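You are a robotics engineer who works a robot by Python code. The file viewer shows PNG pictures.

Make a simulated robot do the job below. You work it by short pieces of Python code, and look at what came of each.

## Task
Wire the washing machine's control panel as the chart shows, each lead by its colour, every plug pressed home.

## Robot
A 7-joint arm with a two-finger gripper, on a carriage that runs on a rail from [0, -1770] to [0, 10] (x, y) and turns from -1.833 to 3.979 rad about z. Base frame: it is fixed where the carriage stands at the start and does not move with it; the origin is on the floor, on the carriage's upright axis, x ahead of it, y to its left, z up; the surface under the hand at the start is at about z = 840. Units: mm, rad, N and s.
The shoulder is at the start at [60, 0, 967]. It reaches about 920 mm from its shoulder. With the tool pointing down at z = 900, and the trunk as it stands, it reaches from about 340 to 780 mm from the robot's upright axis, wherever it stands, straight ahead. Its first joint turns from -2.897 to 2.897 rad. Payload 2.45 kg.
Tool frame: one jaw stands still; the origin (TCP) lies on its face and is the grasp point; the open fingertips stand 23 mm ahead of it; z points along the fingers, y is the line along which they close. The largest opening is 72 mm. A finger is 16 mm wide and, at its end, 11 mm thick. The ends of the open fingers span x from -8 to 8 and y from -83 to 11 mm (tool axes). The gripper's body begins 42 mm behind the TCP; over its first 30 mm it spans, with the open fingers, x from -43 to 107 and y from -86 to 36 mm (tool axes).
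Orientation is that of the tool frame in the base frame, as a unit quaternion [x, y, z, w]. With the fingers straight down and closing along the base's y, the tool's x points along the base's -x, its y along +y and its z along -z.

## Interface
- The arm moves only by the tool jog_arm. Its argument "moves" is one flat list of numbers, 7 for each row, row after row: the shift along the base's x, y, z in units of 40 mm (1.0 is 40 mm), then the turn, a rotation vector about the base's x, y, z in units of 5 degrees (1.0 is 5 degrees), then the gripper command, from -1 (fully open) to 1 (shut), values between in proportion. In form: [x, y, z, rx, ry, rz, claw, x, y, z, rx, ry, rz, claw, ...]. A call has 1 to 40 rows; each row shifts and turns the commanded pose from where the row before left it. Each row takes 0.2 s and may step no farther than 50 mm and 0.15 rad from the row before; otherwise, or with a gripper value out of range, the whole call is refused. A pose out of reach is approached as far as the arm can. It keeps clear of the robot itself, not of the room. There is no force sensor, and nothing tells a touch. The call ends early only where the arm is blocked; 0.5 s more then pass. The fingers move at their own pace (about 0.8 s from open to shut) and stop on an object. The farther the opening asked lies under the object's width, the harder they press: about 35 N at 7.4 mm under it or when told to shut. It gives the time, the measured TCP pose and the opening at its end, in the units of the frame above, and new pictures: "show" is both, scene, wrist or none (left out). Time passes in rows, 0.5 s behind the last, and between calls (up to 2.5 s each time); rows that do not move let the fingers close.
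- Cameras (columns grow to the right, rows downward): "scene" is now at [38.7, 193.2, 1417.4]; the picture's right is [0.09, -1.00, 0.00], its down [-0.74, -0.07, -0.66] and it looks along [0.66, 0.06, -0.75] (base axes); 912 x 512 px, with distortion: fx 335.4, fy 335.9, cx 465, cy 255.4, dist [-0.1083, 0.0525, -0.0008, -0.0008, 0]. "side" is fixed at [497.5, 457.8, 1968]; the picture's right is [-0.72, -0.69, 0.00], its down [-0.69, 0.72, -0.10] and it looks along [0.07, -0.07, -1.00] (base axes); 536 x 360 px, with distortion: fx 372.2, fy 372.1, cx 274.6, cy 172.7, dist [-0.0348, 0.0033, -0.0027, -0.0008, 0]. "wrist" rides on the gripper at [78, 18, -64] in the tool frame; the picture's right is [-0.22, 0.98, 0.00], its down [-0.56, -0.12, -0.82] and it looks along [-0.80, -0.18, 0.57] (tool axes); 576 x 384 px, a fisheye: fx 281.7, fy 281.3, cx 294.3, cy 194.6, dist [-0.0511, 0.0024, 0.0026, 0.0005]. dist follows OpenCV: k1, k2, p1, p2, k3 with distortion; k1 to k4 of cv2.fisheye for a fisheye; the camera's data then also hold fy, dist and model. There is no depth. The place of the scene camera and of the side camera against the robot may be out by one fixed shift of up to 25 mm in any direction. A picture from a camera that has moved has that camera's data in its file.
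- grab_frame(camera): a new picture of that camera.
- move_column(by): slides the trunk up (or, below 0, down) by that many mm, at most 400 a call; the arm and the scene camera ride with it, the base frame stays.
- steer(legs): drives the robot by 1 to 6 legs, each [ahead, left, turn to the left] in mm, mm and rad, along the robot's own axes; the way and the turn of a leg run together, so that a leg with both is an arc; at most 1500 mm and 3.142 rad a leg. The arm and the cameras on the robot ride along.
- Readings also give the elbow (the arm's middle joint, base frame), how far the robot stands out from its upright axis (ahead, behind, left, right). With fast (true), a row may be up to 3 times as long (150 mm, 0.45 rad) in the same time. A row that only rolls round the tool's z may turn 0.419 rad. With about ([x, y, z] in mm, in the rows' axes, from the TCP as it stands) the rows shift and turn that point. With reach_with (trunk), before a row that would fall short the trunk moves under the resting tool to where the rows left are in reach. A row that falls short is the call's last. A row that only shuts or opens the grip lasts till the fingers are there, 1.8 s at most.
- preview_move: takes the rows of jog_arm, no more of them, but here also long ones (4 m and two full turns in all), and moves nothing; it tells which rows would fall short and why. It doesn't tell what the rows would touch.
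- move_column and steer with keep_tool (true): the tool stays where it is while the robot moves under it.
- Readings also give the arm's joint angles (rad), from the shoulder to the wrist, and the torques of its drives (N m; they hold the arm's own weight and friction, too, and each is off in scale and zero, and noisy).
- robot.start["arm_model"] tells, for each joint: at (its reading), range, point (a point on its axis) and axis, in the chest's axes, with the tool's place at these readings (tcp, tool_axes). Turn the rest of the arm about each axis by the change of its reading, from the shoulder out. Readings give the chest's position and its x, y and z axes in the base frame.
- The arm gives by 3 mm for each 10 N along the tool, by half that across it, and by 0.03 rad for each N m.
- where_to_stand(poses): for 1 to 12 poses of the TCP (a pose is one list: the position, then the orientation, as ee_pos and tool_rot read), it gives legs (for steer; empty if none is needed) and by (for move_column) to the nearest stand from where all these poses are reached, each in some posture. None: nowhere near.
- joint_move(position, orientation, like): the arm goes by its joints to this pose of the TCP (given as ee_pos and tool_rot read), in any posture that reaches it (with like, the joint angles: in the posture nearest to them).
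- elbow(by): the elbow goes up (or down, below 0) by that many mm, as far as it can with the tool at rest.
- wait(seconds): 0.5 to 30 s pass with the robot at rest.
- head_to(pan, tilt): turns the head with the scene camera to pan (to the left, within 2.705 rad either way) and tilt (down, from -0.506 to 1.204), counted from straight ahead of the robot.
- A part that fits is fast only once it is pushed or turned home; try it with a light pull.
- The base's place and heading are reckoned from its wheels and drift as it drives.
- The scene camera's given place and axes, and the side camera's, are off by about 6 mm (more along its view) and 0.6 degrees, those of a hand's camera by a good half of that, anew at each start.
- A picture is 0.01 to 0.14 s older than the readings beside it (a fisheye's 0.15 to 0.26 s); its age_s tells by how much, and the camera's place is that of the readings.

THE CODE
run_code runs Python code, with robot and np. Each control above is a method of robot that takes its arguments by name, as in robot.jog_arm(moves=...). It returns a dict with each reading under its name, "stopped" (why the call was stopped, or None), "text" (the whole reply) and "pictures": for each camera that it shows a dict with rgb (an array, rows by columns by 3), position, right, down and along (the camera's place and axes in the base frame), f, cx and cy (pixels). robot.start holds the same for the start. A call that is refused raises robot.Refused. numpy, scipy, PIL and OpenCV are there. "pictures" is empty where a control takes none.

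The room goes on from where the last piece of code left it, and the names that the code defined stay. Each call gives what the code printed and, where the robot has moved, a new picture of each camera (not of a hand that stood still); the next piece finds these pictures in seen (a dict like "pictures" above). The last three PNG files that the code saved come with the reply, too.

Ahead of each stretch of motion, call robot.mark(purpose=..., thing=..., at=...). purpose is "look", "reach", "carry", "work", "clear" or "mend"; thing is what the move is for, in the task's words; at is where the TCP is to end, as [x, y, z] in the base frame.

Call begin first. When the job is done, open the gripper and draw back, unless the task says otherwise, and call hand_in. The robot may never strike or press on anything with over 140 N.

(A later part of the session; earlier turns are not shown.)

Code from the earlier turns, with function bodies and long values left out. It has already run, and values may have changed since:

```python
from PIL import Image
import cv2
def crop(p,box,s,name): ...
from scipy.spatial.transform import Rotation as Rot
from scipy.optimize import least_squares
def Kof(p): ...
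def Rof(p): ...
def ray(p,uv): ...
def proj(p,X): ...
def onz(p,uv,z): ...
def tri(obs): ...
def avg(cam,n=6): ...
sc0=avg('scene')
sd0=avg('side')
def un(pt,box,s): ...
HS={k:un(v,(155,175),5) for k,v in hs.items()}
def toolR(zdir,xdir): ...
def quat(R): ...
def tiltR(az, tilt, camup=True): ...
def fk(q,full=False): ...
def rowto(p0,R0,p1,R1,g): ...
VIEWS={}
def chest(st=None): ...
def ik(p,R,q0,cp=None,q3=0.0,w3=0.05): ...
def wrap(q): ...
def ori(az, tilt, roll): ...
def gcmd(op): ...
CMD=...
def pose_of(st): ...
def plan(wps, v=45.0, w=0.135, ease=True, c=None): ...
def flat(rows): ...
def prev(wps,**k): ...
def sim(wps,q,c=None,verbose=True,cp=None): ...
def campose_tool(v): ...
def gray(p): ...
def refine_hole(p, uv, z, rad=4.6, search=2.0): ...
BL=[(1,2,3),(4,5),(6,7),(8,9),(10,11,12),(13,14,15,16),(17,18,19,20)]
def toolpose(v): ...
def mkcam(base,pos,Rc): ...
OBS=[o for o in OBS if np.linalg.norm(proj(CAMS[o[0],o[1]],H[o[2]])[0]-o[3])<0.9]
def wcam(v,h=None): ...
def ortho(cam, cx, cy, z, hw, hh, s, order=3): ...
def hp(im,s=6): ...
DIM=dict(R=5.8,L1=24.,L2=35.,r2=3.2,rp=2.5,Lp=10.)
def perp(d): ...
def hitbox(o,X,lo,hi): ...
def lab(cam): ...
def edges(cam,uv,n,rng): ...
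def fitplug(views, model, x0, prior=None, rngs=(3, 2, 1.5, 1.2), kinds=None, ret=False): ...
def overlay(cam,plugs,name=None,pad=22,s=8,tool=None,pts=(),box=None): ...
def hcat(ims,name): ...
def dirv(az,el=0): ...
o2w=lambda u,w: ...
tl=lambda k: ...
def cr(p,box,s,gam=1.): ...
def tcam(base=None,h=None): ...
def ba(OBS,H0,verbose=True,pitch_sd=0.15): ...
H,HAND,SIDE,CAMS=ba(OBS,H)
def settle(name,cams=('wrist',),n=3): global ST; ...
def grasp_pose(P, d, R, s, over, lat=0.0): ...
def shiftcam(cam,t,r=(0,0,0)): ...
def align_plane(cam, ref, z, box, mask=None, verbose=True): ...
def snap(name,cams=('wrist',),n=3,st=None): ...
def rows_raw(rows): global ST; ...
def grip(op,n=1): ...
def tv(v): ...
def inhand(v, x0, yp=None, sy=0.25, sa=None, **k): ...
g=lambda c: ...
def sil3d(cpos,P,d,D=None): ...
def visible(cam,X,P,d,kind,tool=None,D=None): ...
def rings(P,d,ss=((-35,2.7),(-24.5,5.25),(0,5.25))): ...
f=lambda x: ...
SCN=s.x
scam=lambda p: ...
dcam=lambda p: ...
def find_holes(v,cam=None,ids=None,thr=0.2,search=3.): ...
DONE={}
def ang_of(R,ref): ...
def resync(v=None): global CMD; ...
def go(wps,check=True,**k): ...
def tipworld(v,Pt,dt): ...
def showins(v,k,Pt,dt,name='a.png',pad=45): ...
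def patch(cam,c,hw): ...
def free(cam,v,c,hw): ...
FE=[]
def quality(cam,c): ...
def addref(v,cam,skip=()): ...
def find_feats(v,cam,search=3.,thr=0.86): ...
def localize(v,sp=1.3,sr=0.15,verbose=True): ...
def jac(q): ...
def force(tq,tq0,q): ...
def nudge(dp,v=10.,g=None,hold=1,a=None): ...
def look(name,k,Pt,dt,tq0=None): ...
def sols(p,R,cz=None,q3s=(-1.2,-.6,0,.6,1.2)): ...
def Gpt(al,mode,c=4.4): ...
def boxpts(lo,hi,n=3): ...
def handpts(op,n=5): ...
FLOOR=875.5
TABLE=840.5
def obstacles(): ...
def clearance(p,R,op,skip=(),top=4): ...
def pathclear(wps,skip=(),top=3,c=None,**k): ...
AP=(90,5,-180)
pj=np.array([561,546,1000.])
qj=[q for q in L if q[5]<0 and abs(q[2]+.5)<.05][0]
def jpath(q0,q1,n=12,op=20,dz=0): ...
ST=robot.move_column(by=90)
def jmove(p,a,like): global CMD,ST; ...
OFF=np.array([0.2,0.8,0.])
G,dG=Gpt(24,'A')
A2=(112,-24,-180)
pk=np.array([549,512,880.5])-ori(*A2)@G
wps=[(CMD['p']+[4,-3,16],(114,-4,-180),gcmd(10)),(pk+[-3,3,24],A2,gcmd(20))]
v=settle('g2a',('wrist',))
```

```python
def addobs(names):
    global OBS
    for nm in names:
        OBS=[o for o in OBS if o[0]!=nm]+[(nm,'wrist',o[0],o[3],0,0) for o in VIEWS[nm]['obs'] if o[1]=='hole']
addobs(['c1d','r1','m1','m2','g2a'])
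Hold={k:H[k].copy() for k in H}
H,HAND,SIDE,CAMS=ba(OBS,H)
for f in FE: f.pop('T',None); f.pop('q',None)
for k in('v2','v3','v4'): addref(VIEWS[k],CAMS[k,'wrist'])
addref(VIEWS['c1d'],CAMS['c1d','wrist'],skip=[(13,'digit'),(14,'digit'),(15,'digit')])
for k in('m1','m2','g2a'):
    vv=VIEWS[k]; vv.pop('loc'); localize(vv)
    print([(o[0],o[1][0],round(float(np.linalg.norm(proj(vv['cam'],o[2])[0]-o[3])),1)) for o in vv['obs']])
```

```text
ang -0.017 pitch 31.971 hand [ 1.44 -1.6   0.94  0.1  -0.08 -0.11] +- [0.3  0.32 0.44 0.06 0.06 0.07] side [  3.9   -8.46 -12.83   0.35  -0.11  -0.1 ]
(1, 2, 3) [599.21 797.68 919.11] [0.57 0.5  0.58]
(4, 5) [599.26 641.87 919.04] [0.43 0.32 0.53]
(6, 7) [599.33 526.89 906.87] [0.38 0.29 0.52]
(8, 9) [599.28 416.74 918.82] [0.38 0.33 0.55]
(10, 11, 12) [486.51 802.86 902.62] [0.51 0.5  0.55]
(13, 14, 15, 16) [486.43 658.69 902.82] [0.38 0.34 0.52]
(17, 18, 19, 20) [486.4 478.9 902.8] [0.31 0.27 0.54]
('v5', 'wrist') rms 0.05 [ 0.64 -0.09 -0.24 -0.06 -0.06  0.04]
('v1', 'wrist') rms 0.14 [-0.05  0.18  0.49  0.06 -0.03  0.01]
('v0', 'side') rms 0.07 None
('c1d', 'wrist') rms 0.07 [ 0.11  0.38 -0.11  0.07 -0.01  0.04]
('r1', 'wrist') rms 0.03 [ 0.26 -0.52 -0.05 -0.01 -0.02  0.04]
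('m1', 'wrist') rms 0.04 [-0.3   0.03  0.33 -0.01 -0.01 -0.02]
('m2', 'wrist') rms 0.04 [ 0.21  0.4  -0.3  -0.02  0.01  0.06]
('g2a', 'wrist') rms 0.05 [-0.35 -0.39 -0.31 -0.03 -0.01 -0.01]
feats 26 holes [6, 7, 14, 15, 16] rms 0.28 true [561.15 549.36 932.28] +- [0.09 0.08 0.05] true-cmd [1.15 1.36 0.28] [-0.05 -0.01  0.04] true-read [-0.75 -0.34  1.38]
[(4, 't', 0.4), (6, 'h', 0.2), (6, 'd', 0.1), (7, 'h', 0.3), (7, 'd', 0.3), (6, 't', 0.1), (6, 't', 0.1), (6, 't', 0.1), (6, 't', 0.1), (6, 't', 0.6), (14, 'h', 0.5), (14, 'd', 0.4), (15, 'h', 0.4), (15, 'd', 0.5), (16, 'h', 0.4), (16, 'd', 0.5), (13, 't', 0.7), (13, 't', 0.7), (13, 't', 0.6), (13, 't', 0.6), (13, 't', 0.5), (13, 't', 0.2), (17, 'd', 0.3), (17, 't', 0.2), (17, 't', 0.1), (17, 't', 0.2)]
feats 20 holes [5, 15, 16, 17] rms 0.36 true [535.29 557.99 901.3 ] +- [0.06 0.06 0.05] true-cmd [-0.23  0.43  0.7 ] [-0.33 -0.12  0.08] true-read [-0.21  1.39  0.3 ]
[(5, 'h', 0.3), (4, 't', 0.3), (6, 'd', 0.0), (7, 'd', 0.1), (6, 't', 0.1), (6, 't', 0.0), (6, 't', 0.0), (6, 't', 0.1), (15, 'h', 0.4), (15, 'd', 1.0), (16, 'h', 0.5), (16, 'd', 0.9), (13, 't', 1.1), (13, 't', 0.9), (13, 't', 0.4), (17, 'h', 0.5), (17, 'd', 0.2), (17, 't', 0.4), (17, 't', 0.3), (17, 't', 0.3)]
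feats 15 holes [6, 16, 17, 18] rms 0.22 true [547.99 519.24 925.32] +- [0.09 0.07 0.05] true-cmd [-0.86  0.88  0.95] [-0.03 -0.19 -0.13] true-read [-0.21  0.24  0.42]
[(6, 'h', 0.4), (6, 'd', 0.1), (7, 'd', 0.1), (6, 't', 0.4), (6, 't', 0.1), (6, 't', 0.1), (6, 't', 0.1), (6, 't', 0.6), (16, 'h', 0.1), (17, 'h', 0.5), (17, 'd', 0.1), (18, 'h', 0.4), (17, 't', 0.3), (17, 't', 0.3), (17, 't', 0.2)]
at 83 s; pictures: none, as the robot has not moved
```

```python
def rebuild(dz):
    for f in FE:
        f.pop('T',None); f.pop('q',None)
        if f['kind']!='hole': f['off'][2]=dz
    for k in('v2','v3','v4'): addref(VIEWS[k],CAMS[k,'wrist'])
    addref(VIEWS['c1d'],CAMS['c1d','wrist'],skip=[(13,'digit'),(14,'digit'),(15,'digit')])
for dz in(-1.,-.7,-.4,0,.4):
    rebuild(dz); out=[]
    for k in('m1','m2','g2a','r1'):
        o=[x for x in find_feats(VIEWS[k],CAMS[k,'wrist'],search=1.6) if x[1]!='hole']
        out.append(np.median(np.linalg.norm(proj(CAMS[k,'wrist'],[x[2] for x in o])-np.array([x[3] for x in o]),axis=1)))
    print(dz,np.array(out))
```

```text
-1.0 [1.23 1.03 1.33 0.09]
-0.7 [0.71 0.56 0.74 0.07]
-0.4 [0.32 0.27 0.3  0.06]
0 [0.58 0.64 0.52 0.08]
0.4 [1.03 1.38 1.03 0.13]
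at 83 s; pictures: none, as the robot has not moved
```

```python
rebuild(-0.33); FLOOR=875.9
v=VIEWS['g2a']; localize(v); tlv=(*v['loc'],v['op'])
x,sg,e=fitplug([(v['cam'],tlv)],lambda x,i:(np.r_[x[:2],x[3]],dirv(x[2]),DIM),[561,491,-73,880.8],prior=lambda x:[(x[3]-880.8)/.4]); print(x,sg,e)
overlay(v['cam'],[(np.r_[x[:2],x[3]],dirv(x[2]))],'a.png',pad=12,tool=tlv)
OFF=v['loc'][0]-CMD['p']; P=np.r_[x[:2],FLOOR+4.9]; A2=(x[2]+180+2,-24,-180); R=ori(*A2); G,dG=Gpt(24,'A',4.3)
pk=P-17.5*dirv(x[2])-R@(G+[0,-1.6,0]); print(pk,clearance(pk,R,18))
go([(pk+[0,0,8]-OFF,A2,gcmd(18)),(pk-OFF,A2,gcmd(18))],v=12,hold=1); grip(0)
v=settle('g2b'); localize(v)
p,R=v['loc']; Pt=R.T@(P-p); print('by floor',Pt)
print(inhand(v,[Pt[0],Pt[2],156],yp=-3.9,sa=1.0)[2:])
Pt[1]=-3.9; dt=dG; c,t=tv(v); overlay(c,[(Pt,dt)],'b.png',tool=t,pad=12)
```

```text
feats 15 holes [6, 16, 17, 18] rms 0.18 true [547.93 519.1  925.1 ] +- [0.09 0.07 0.05] true-cmd [-0.92  0.74  0.73] [ 0.02 -0.2  -0.03] true-read [-0.27  0.1   0.2 ]
[562.98 489.14 -69.28 881.  ] [0.33 0.78 0.66 0.5 ] 0.24535626288380283
[561.07 509.52 900.77] [(-0.6, 'fix', 'blk6'), (0.6, 'fix', 'floor'), (0.6, 'mov', 'floor'), (21.9, 'cam', 'blk13')]
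t 84.5 n 5 pos [560.2 509.1 900.2] err [-1.79  0.33  0.17] rot err [ 0.02 -0.01 -0.04] op 18.4 q [-0.11  1.34 -0.68  0.61 -2.35 -1.7  -0.77] chestz 1056.0
opening 8.8 None
feats 2 holes [] rms 0.02 true [560.06 509.86 900.64] +- [0.59 0.53 0.23] true-cmd [-1.92  1.08  0.61] [ 0.09 -0.08  0.1 ] true-read [-0.04  0.86  0.24]
by floor [-10.44  -5.39  26.34]
(array([ -6.51,  25.78, 154.63,  -3.95,   0.11]), array([1.03, 0.93, 1.12, 0.25, 0.45]), 0.1374126493076738)
at 86 s; pictures: scene, wrist, side, a.png, b.png
```

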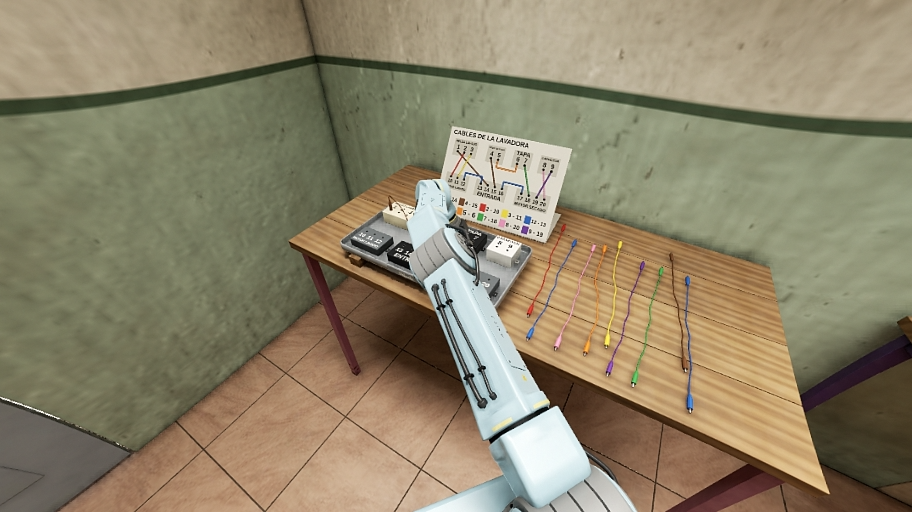

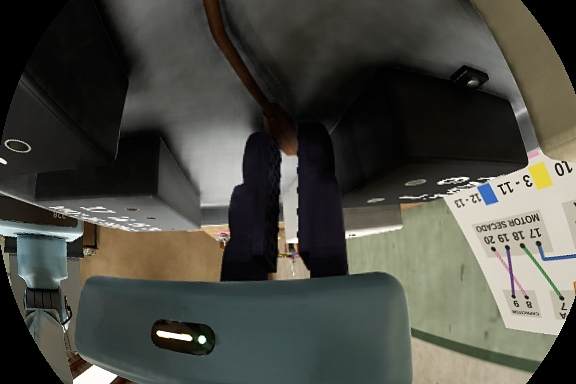

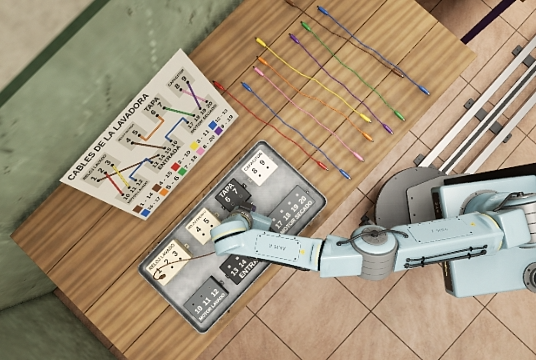

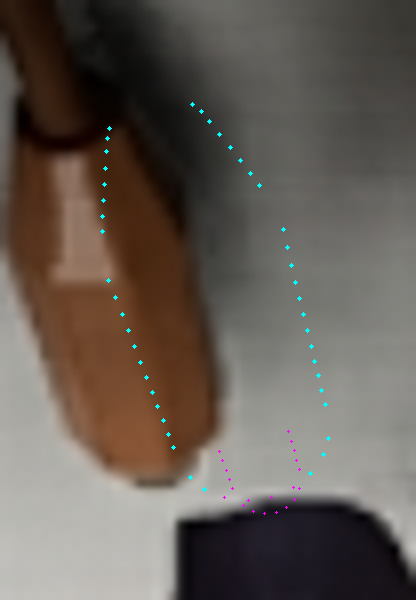

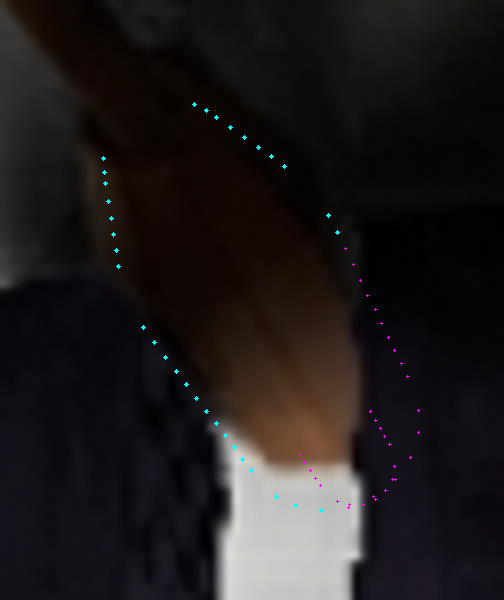

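```python
def edgescore(cam,P,d,tool=None,col=None):
    X,N,kd=sil3d(cam['position'],P,d); uv=proj(cam,X); n=proj(cam,X+.2*N)-uv; n/=np.linalg.norm(n,axis=1)[:,None]
    ok=visible(cam,X,P,d,kd,tool)&(kd!='pin')&(kd!='tip'); L=lab(cam)
    s=lambda u:cv2.remap(L,u[:,0:1].astype(np.float32),u[:,1:2].astype(np.float32),cv2.INTER_LINEAR)[:,0]
    a,b=s(uv-1.5*n),s(uv+1.5*n)
    if col is None: g=np.linalg.norm(a-b,axis=1)
    else: w=np.array([.35,1,1]); g=np.linalg.norm((b-col)*w,axis=1)-np.linalg.norm((a-col)*w,axis=1)
    return np.clip(g,-15,15)[ok].sum()/max(ok.sum(),25)
def coarse(cam,model,x0,spans,tool=None,col=None,n=1500,seed=0):
    rs=np.random.RandomState(seed); best=(edgescore(cam,*model(np.array(x0,float),0)[:2],tool,col),np.array(x0,float)); sp=np.array(spans,float)
    for sc,m in((1,n),(.3,n//3),(.1,n//6)):
        c=best[1]
        for i in range(m):
            x=c+sc*sp*rs.uniform(-1,1,len(sp)); s=edgescore(cam,*model(x,0)[:2],tool,col)
            if s>best[0]: best=(s,x)
    return best[1],best[0]
def plugcol(cam,P,d):
    uv=proj(cam,[P+s*d for s in np.linspace(-26,-6,8)]); return np.median(cv2.remap(lab(cam),uv[:,0:1].astype(np.float32),uv[:,1:2].astype(np.float32),cv2.INTER_LINEAR)[:,0],0)
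def bright(v,gam=.5):
    c=tcam(v['pics']['wrist']); c['rgb']=(255*(c['rgb']/255.)**gam).astype(np.uint8); c.pop('_lab',None); return c
va=VIEWS['g2a']; tlv=(*va['loc'],va['op']); mod=lambda x,i:(np.r_[x[:2],880.8],dirv(x[2]),DIM)
x,s=coarse(va['cam'],mod,[557,492,-73],[5,6,10],tlv); x,sg,e=fitplug([(va['cam'],tlv)],mod,x,rngs=(1.5,1,1)); print(x,sg,e)
im1=overlay(va['cam'],[mod(x,0)[:2]],pad=12,tool=tlv)
p,R=v['loc']; print(R.T@(np.r_[x[:2],880.8]-p))
v=snap('g2b',n=8); c=bright(v); t=tv(v)[1]
def hmodel(x,i): a=np.radians(x[2]); return np.array([x[0],x[3],x[1]]),np.array([np.cos(a),0,np.sin(a)]),DIM
x,sg,e=fitplug([(c,t)],hmodel,[-6.5,25,156,-3.9],prior=lambda x:np.array([(x[3]+3.9)/.3,(x[2]-156)/1])); print(x,sg,e)
hcat([im1,overlay(c,[hmodel(x,0)[:2]],tool=t,pad=12)],'a.png')
```

```text
[555.29 491.16 -73.74] [0.1  0.23 0.23] 0.37023540540009836
[ -6.01 -11.69  24.36]
[ -6.3   25.89 154.89  -3.97] [0.79 0.76 0.52 0.25] 0.37002901203728145
at 86 s; pictures: a.png
```

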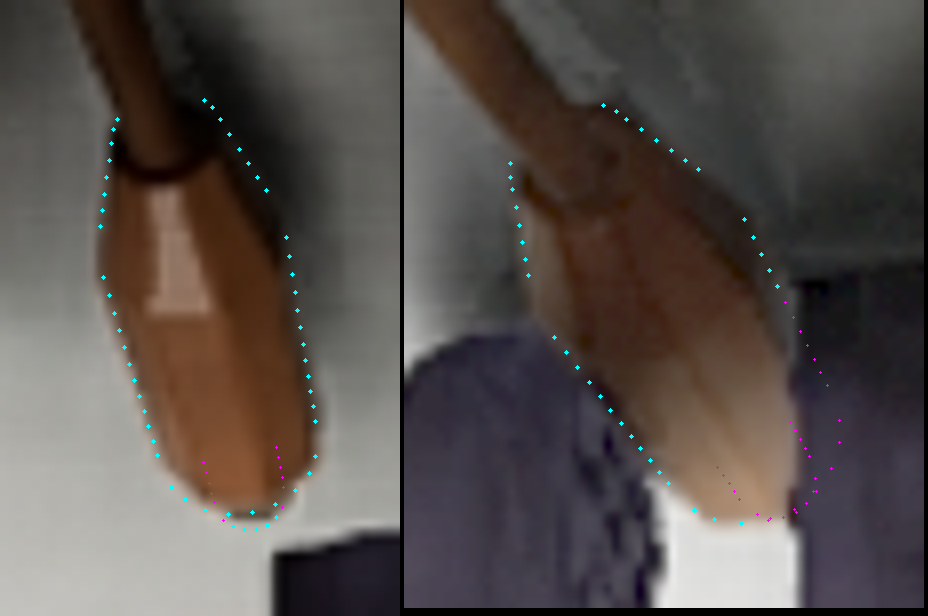

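```python
robot.mark(purpose="mend",thing="grip on the brown plug",at=[557,514,900])
d=dirv(A2[0]-180); grip(14)
nudge(-5.5*d+[0,0,-0.3],v=6); grip(0)
v=settle('g2c',n=6); c=bright(v); t=tv(v)[1]
x,s=coarse(c,hmodel,[-11,27,156,-3.9],[4,3,1,.3],t,n=600)
x,sg,e=fitplug([(c,t)],hmodel,x,prior=lambda x:np.array([(x[3]+3.9)/.3,(x[2]-156)/1]),rngs=(2,1.5,1)); print(x,sg,e)
overlay(c,[hmodel(x,0)[:2]],'a.png',tool=t,pad=12); localize(v); XH=x
```

```text
opening 14.1 None
opening 9.0 None
[-12.63  29.48 154.69  -4.07] [1.09 1.13 0.68 0.35] 0.35387376547122185
feats 2 holes [16] rms 0.02 true [559.08 514.34 900.17] +- [0.13 0.1  0.1 ] true-cmd [-0.78  0.5   0.44] [ 0.05 -0.17  0.09] true-read [-0.52 -0.36  1.17]
at 88 s; pictures: scene, wrist, side, a.png
```

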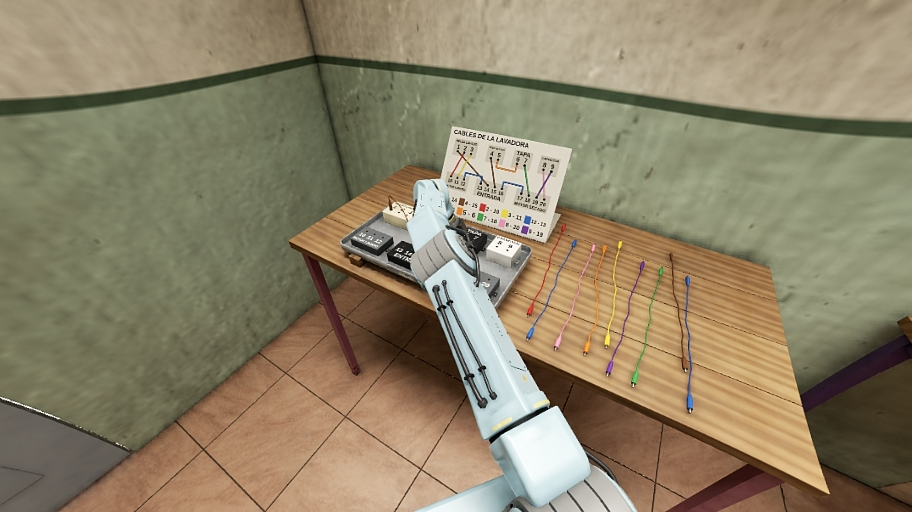

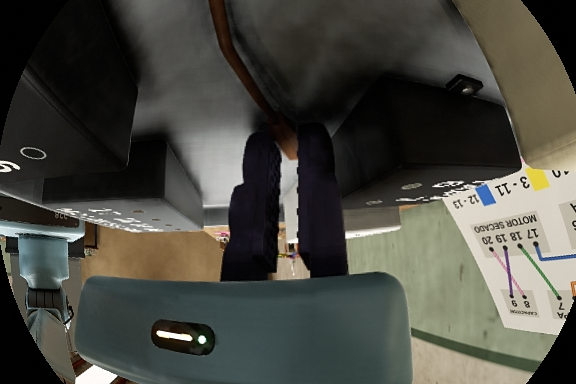

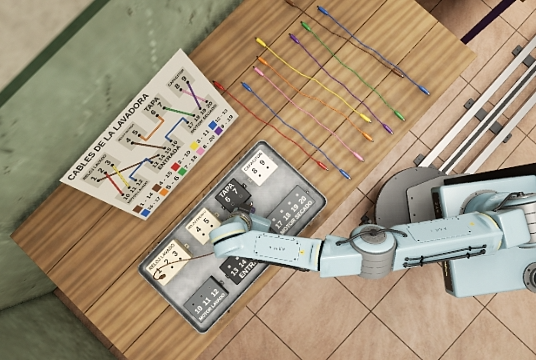

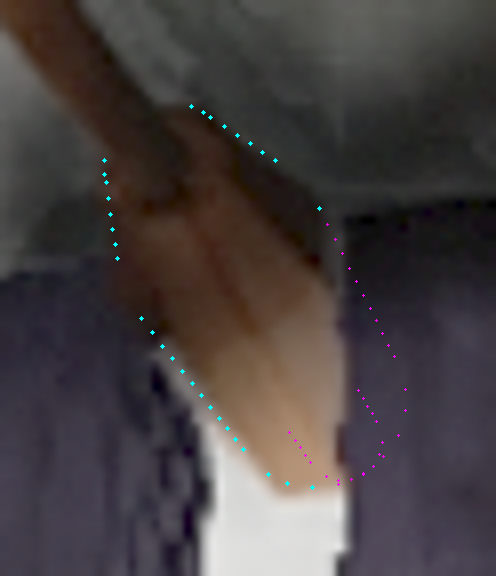

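```python
OFF=np.array([-.3,.4,.6])
a=np.radians(156); dt=np.array([np.cos(a),0,np.sin(a)]); Pt=np.array([-11.4,-3.9,26.7])
AI=(42,66,-180); RI=ori(*AI); home=H[14]-RI@Pt; print(home,RI@dt,clearance(home,RI,9))
wps=[(CMD['p']+[-6,6,45],(110,-20,-180),1),([505,640,1060],(85,25,-180),1),([462,738,1165],(60,62,-180),1),([480,690,1085],(50,66,-180),1),([474,625,985],(43,66,-180),1),(home+[0,0,24]-OFF,AI,1)]
print(prev(wps,v=36),pathclear(wps,v=36)); _=sim(wps,ST['joint angles'])
```

```text
[474.35 610.6  924.09] [ 0.  0. -1.] [(4.3, 'box', 'blk13'), (4.6, 'fix', 'blk13'), (4.6, 'mov', 'blk13'), (10.4, 'box', 'rimF')]
(23, 'every row is in reach') [(2.1, 'fix', 'blk6'), (10.4, 'fix', 'floor'), (10.4, 'mov', 'floor')]
[553.86 519.84 944.73] (110, -20, -180) [-0.09  1.28 -0.62  0.57 -2.3  -1.81 -0.67] err 0.0 step 0.04
[505, 640, 1060] (85, 25, -180) [-0.11  1.02 -0.43  0.77 -2.06 -1.33 -0.53] err 0.0 step 0.14
[462, 738, 1165] (60, 62, -180) [-0.35  0.86 -0.48  1.04 -1.95 -0.38 -0.72] err 0.0 step 0.16
[480, 690, 1085] (50, 66, -180) [-0.54  0.94 -0.8   1.36 -0.77 -0.37 -1.64] err 0.0 step 0.58
[474, 625, 985] (43, 66, -180) [-0.68  1.13 -1.    1.65 -0.22 -0.61 -1.79] err 0.0 step 0.19
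[474.65 610.2  947.49] (42, 66, -180) [-0.69  1.2  -1.01  1.69 -0.1  -0.68 -1.8 ] err 0.0 step 0.12
at 88 s; pictures: scene, wrist, side
```

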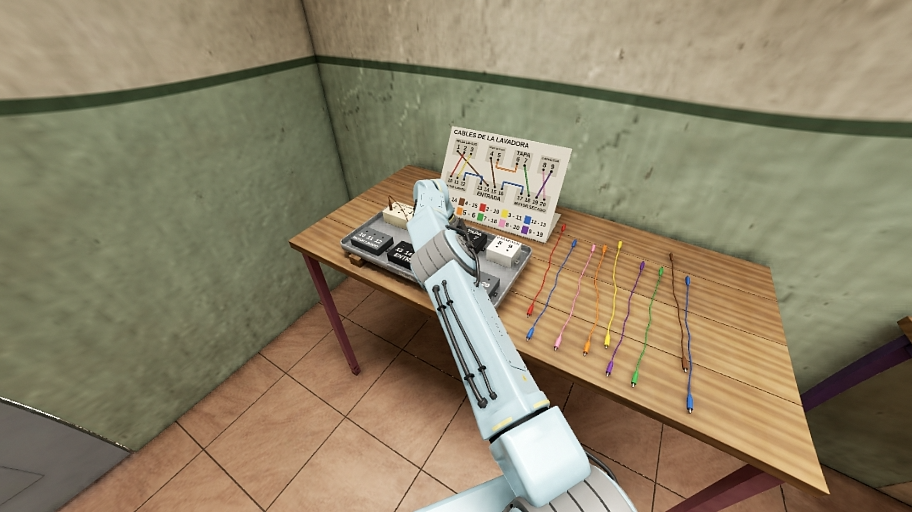

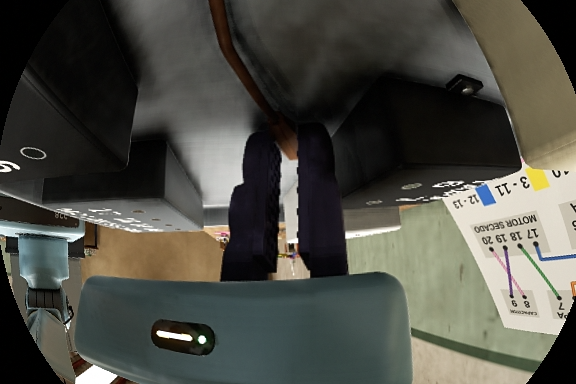

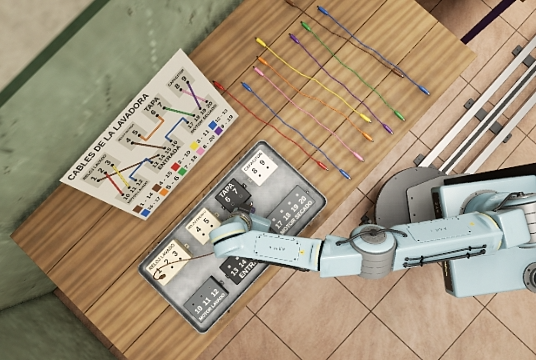

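```python
AI=(38,66,-180); RI=ori(*AI); home=H[14]-RI@Pt; print(clearance(home,RI,9))
robot.mark(purpose="carry",thing="brown lead to socket 14",at=[float(x) for x in home])
wps=[(CMD['p']+[-8,6,45],(110,-20,-180),1),([505,640,1065],(85,25,-180),1),([462,745,1180],(60,62,-180),1),([480,690,1085],(48,66,-180),1),([476,627,985],(40,66,-180),1),(home+[0,0,24]-OFF,AI,1)]
go(wps,v=36); v=settle('i14a',('wrist','side')); localize(v)
c,t=tv(v); x,sg,e=fitplug([(c,t)],hmodel,[Pt[0],Pt[2],156,-3.9],prior=lambda x:np.array([(x[3]+3.9)/.3,(x[2]-156)/1]),rngs=(2,1.5,1)); print(x,sg,e,'g',x[0]*.407+x[1]*.914)
tip,dw=tipworld(v,Pt,dt); print('tip-hole',tip-H[14],dw)
hcat([showins(v,14,Pt,dt,None,pad=25),ortho(dcam(v['pics']['side']),540,690,900,150,110,3)],'a.png')
```

```text
[(4.6, 'fix', 'blk13'), (4.6, 'mov', 'blk13'), (9.2, 'box', 'blk13'), (10.4, 'box', 'rimF')]
t 93.9 n 23 pos [473.  610.7 945.6] err [-0.56 -0.38 -1.89] rot err [-0.03 -0.28 -0.09] op 9.0 q [ 0.11  0.94  0.33  1.68 -2.8   0.89 -0.8 ] chestz 1055.9
feats 31 holes [5, 6, 7, 10, 11, 12, 15, 16, 17, 18] rms 0.08 true [472.99 610.96 945.71] +- [0.06 0.08 0.07] true-cmd [-0.57 -0.12 -1.78] [-0.09 -0.28 -0.2 ] true-read [ 0.19 -0.24 -0.29]
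[-11.54  27.02 156.57  -3.83] [0.72 0.79 0.57 0.25] 0.23447718469834417 g 20.0015976857518
tip-hole [-0.07 -0.62 11.76] [ 0. -0. -1.]
at 94 s; pictures: scene, wrist, side, a.png
```

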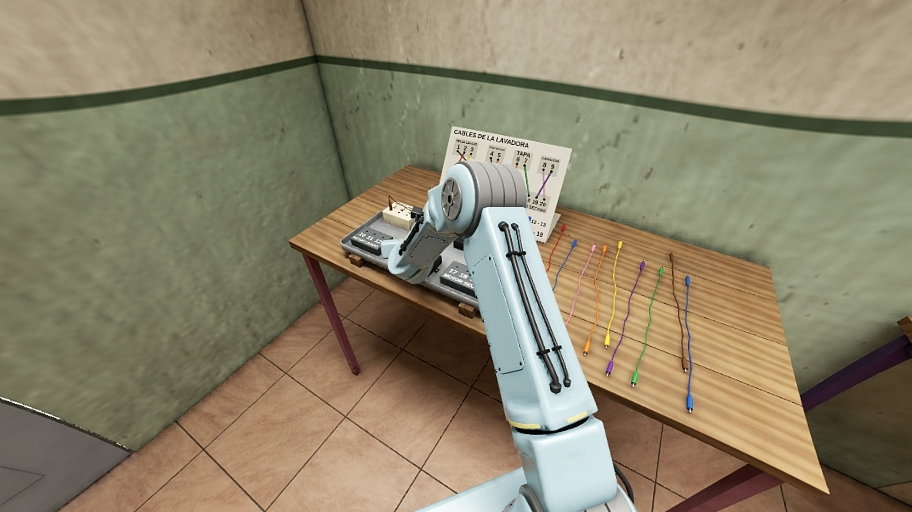

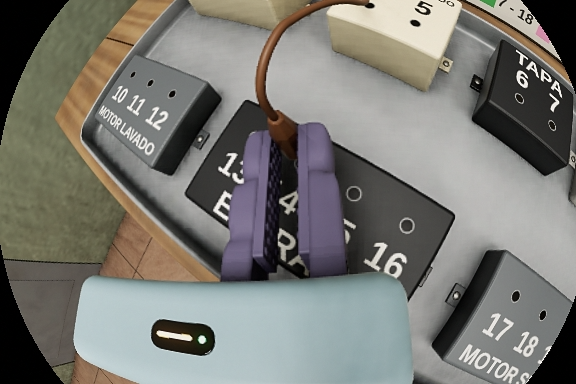

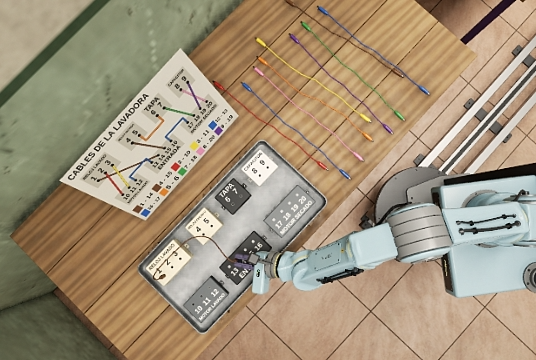

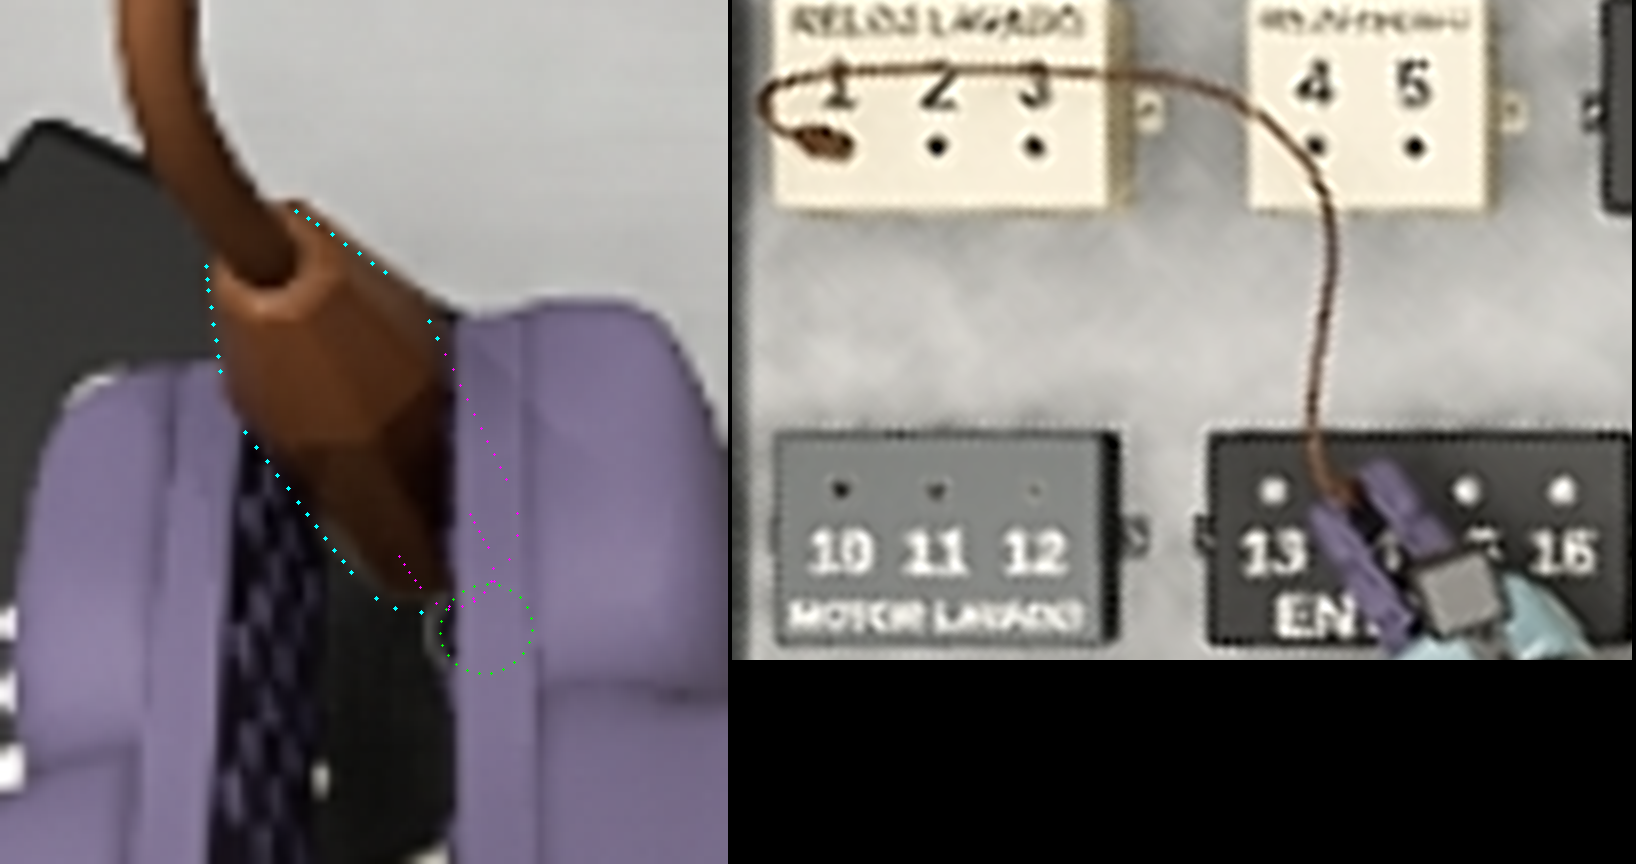

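```python
def press(k,Pt,dt,v,over=3.5,tag='',bias=(0,0,0)):
    tip,dw=tipworld(v,Pt,dt); e=tip-H[k]-np.array(bias); off=v['loc'][0]-CMD['p']; tq0=v['tq']; p0=CMD['p']-e
    robot.mark(purpose="work",thing="press the plug home in socket %d"%k,at=[float(x) for x in p0+off-[0,0,10]])
    wps=[(p0+[0,0,min(5,e[2]*.5)],CMD['a'],1),(p0+[0,0,-2],CMD['a'],1),(p0+[0,0,-10-over],CMD['a'],1)]
    go(wps,v=4.5,hold=1,quiet=True); v2,e2=look('i%d_p%s'%(k,tag),k,Pt,dt,tq0); print('   lag',v2['loc'][0]-CMD['p']-off)
    return v2,e2,off,tq0
def pull(k,Pt,dt,v2,off,tq0,amt=1.3):
    lag=v2['loc'][0]-CMD['p']-off
    robot.mark(purpose="work",thing="light pull on the plug in socket %d"%k,at=[float(x) for x in v2['loc'][0]])
    nudge(lag+[0,0,amt],v=4); v3,e3=look('i%d_q'%k,k,Pt,dt,tq0); print('   lag',v3['loc'][0]-CMD['p']-off); return v3,e3
Pt=np.array([-11.4,-3.85,26.8])
v2,e2,off,tq0=press(14,Pt,dt,v)
c,t=tv(v2); print(fitplug([(c,t)],hmodel,[Pt[0],Pt[2],156,-3.9],prior=lambda x:np.array([(x[3]+3.9)/.3,(x[2]-156)/1]),rngs=(2,1.5,1)))
_=showins(v2,14,Pt,dt,pad=25)
```

```text
i14_p nf 23 tip-hole [ 0.49  0.56 -6.19] axis [0.55 0.31] true-cmd [-0.25  0.23  5.36] F [-1.94 -1.88  8.73] [  0.68 -21.22   2.39  -4.54] op 9.0
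   lag [0.32 0.36 7.14]
(array([-10.42,  25.87, 157.18,  -3.47]), array([1.08, 1.08, 0.72, 0.37]), 0.2195115224641497)
at 97 s; pictures: scene, wrist, side, a.png
```

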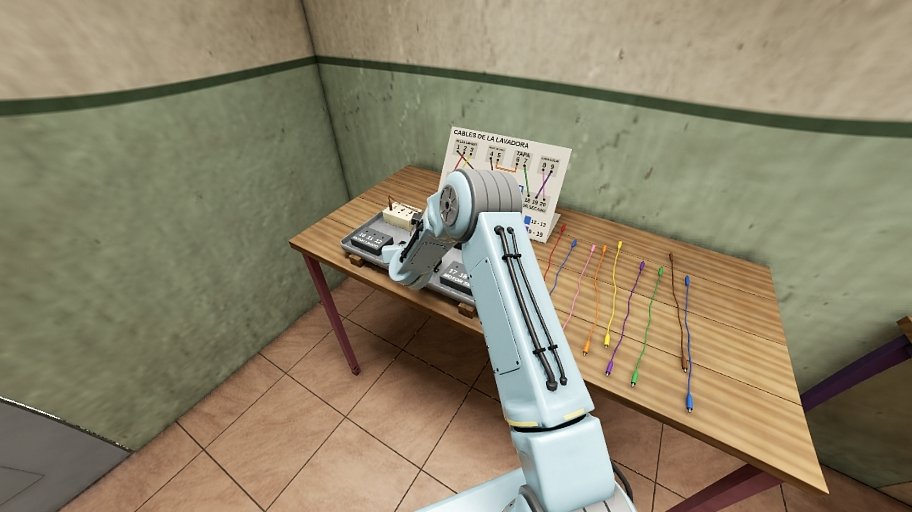

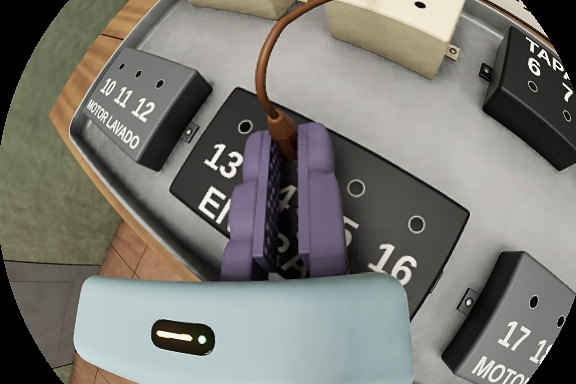

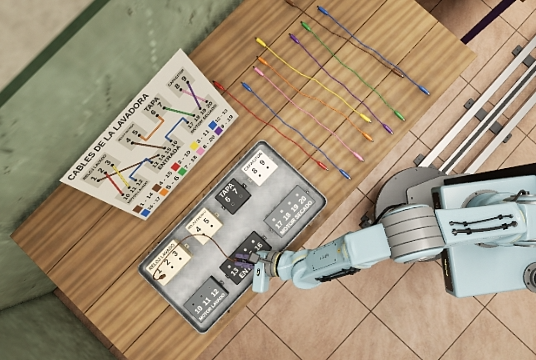

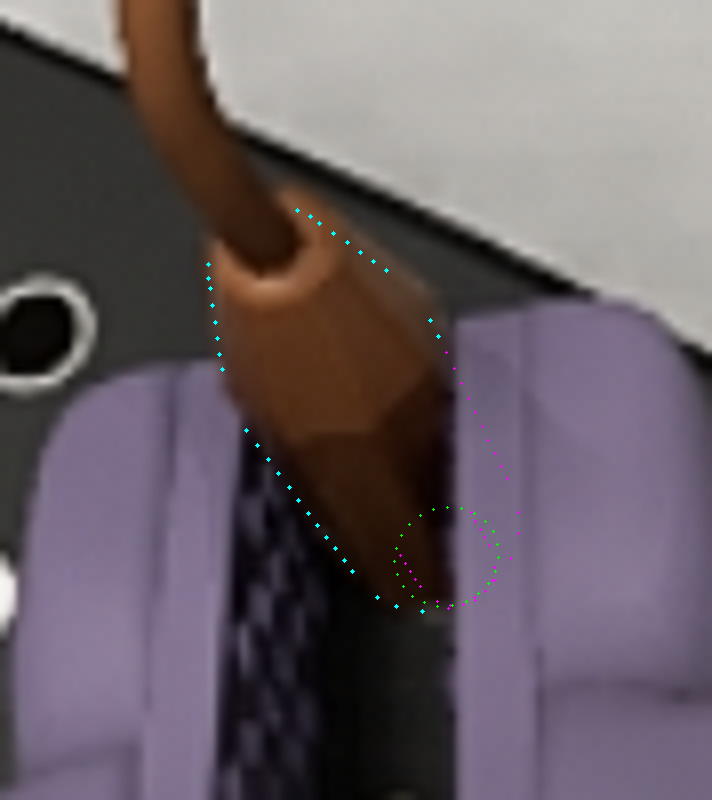

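```python
nudge(np.array([0,0,-5.]),v=3); v2,e2=look('i14_p2',14,Pt,dt,tq0); print('lag',v2['loc'][0]-CMD['p']-off)
if e2[2]<-9: 
    v3,e3=pull(14,Pt,dt,v2,off,tq0,amt=1.0)
```

```text
i14_p2 nf 21 tip-hole [  0.41   0.48 -10.36] axis [0.4 0.5] true-cmd [-0.24  0.04  6.17] F [-3.74 -2.73 10.62] [  1.43 -20.12   1.97  -4.55] op 9.0
lag [0.33 0.17 7.95]
i14_q nf 21 tip-hole [  0.33   0.4  -10.28] axis [-0.25 -0.25] true-cmd [-0.27  0.18 -2.34] F [-4.09 -2.56 -2.54] [  1.82 -29.33   3.01  -9.05] op 9.0
   lag [ 0.3   0.3  -0.56]
at 100 s; pictures: scene, wrist, side
```

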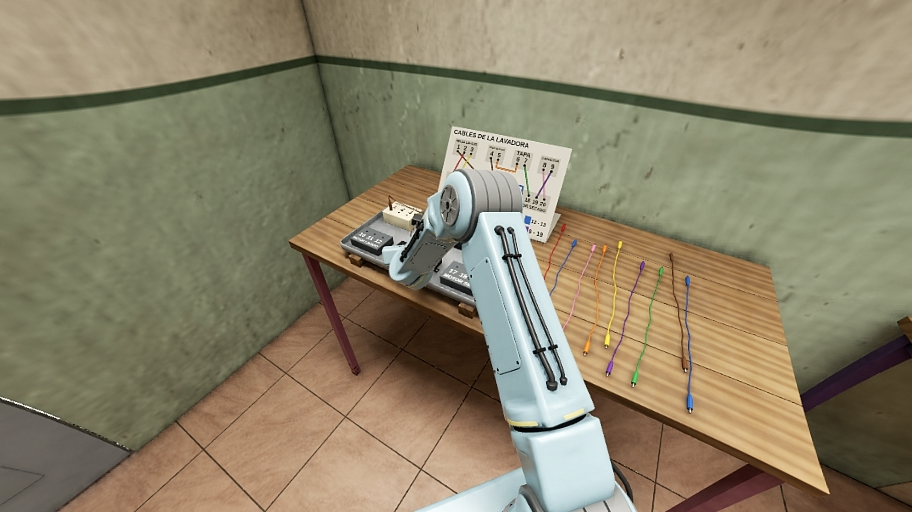

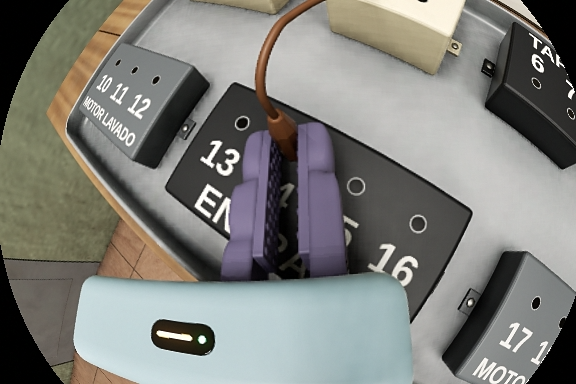

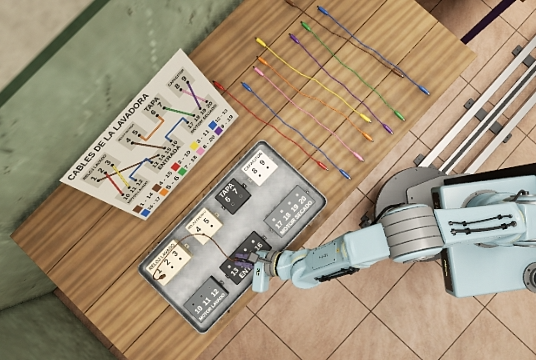

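```python
DONE[14]='brown'
s0=shiftcam(sc0,SCN[:3],[0,0,0])
U=np.array([HS[k] for k in HS]); X=np.array([H[k] for k in HS])
s=least_squares(lambda x:np.r_[(proj(shiftcam(sc0,x[:3],x[3:]),X)-U).ravel()/.25,(x[:3]-SCN[:3])/5,x[3:]/.6],np.zeros(6)); s0=shiftcam(sc0,s.x[:3],s.x[3:]); print(s.x)
for z in(888,892,896):
    print(z,onz(CAMS['v4','wrist'],[(478,140),(400,270)],z)[:,:2].ravel())
ims=[ortho(CAMS['v4','wrist'],450,380,894,80,90,4),ortho(CAMS['v1','wrist'],450,380,894,80,90,4)]
hcat(ims,'a.png')
hcat([ortho(dcam(sd0),560,400,840.5,620,260,1.2)],'b.png')
crop(sc0,(60,260,330,420),4,'c.png')
```

```text
[  4.06 -11.68 -18.53   0.04  -0.     0.14]
888 [544.46 328.74 404.   373.2 ]
892 [543.85 330.88 405.68 374.62]
896 [543.25 333.02 407.36 376.04]
at 100 s; pictures: a.png, b.png, c.png
```

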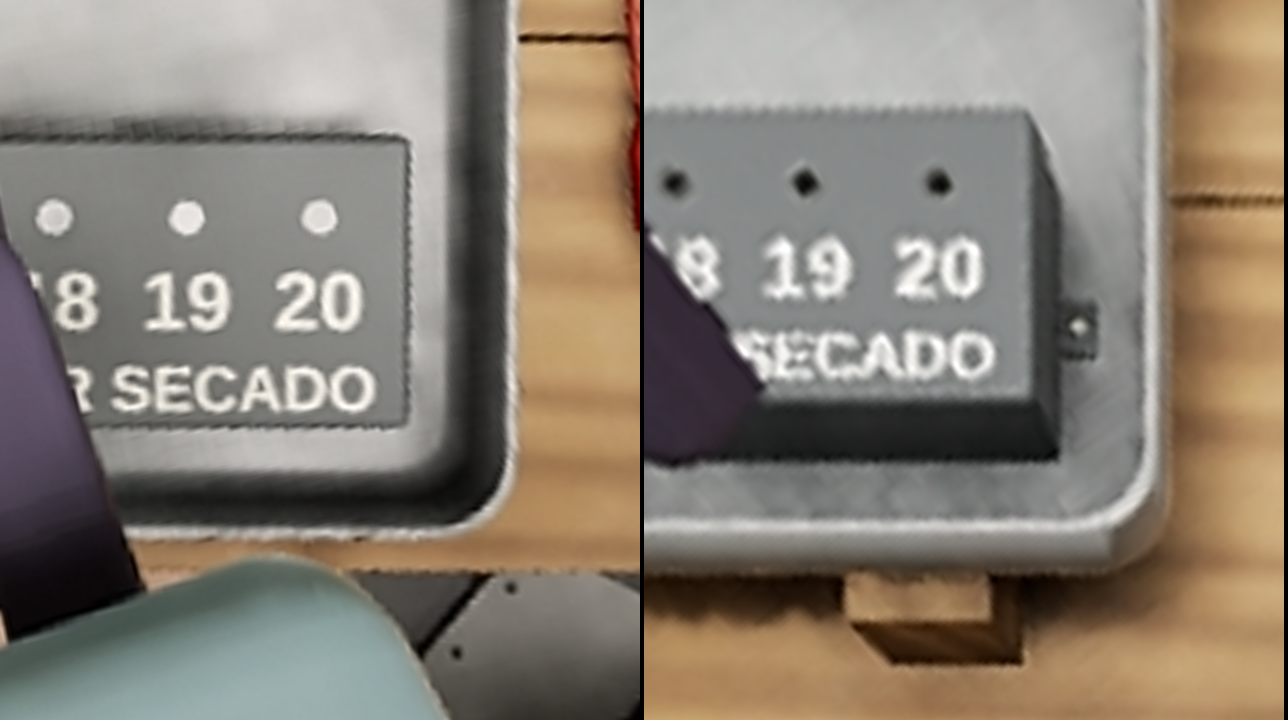

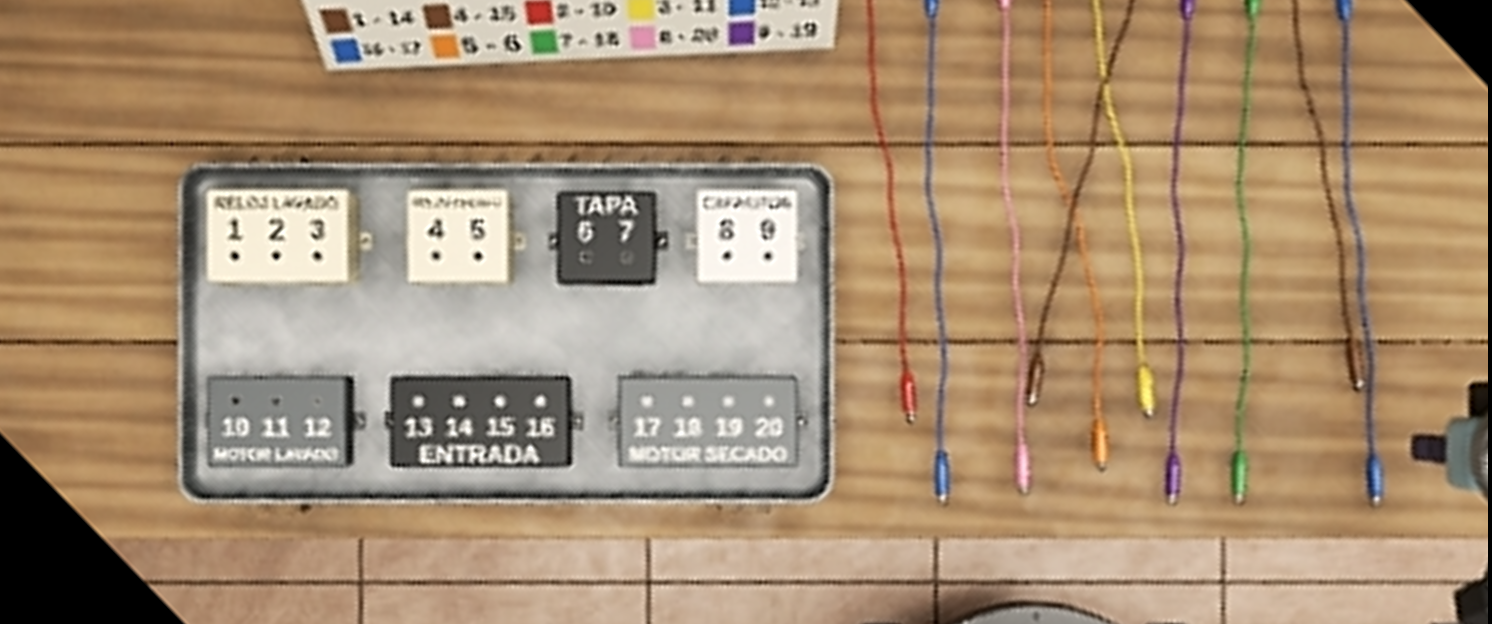

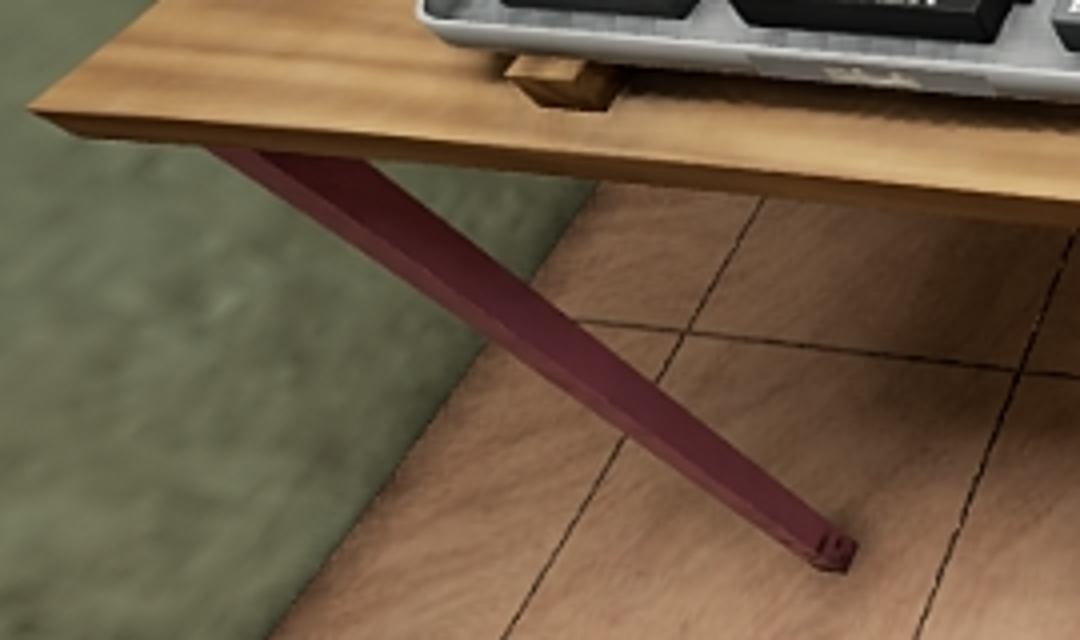

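```python
def obstacles():
    O={}
    for b in BL:
        h0,h1=H[b[0]],H[b[-1]]; back=b[0]<10
        O['blk%d'%b[0]]=([h0[0]-(20 if back else 48),h1[1]-22,860],[h0[0]+(50 if back else 19),h0[1]+22,h0[2]])
    O['floor']=([408,334,840],[665,854,FLOOR]); O['table']=([371,-280,808],[1000,1040,TABLE]); O['frame']=([405,-240,765],[960,1000,810])
    O['rimF']=([404,331,865],[412,857,897.5]); O['rimB']=([660,331,865],[669,857,897.5]); O['rimR']=([404,330,865],[669,338,897.5]); O['rimL']=([404,850,865],[669,858,897.5])
    O['chart']=([760,318,800],[900,750,1120]); O['leg']=([400,900,0],[470,1000,810])
    for k in DONE: O['plug%d'%k]=(H[k]+[-4.5,-4.5,0],H[k]+[4.5,4.5,36])
    return O
print('leg',onz(s0,(269.5,400),0))
TABLE=840.8; ZP=845.7
def release(k,back=30,up=26,op=19):
    robot.mark(purpose="clear",thing="plug in socket %d"%k,at=[float(x) for x in CMD['p']-back*dirv(CMD['a'][0])+[0,0,up]])
    grip(op); R=CMD['R']; fw=dirv(CMD['a'][0]); p=CMD['p'].copy(); a=CMD['a'].copy(); g=CMD['g']
    return [(p+1.8*R[:,1]-4*fw+[0,0,3],a,g),(p+2.5*R[:,1]-back*fw+[0,0,up],a,g)]
def leanA(azp,al,lean,roll=-180):
    R=Rot.from_rotvec(dirv(azp-180)*lean,degrees=True).as_matrix()@ori(azp-180,-al,roll); return ang_of(R,(azp-180,-al,roll)),R
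PR=np.array([476.8,262.4,ZP]); A1,R=leanA(182,27,5); G,dG=Gpt(27,'A',3.9)
pk=PR-18.5*dirv(185)-R@(G+[0,-3,0]); print(A1,pk,clearance(pk,R,19))
p=CMD['p']; fw=dirv(CMD['a'][0])
wps=[(p-30*fw+[0,0,28],CMD['a'],gcmd(19)),([450,500,1030],(15,45,-180),gcmd(19)),([480,290,990],(0,-5,-180),gcmd(19)),(pk+[0,0,30],A1,gcmd(19))]
print(prev(wps),pathclear(wps,skip=('plug14',))); _=sim(wps,ST['joint angles'])
```

```text
leg [[ 405.71 1033.68    0.  ]]
[  -7.71  -27.42 -190.91] [498.84 255.5  865.25] [(-0.6, 'fix', 'table'), (2.1, 'mov', 'table'), (4.7, 'body', 'rimR'), (25.2, 'body', 'blk17')]
(16, 'every row is in reach') [(16.0, 'fix', 'blk13'), (16.0, 'mov', 'blk13'), (18.3, 'box', 'rimF')]
[450.21 593.39 954.22] [  38.   66. -180.] [ 0.11  0.89  0.34  1.79 -2.83  0.94 -0.78] err 0.0 step 0.12
[450, 500, 1030] (15, 45, -180) [ 0.17  0.62  0.36  1.82 -1.74  0.76 -1.38] err 0.0 step 0.23
[480, 290, 990] (0, -5, -180) [ 0.89  0.71  0.73  1.76 -0.8   1.12 -2.52] err 0.0 step 0.19
[498.84 255.5  895.25] [  -7.71  -27.42 -190.91] [ 1.03  1.09  0.86  1.56 -0.9   1.43 -2.81] err 0.0 step 0.13
at 100 s; pictures: scene, wrist, side
```

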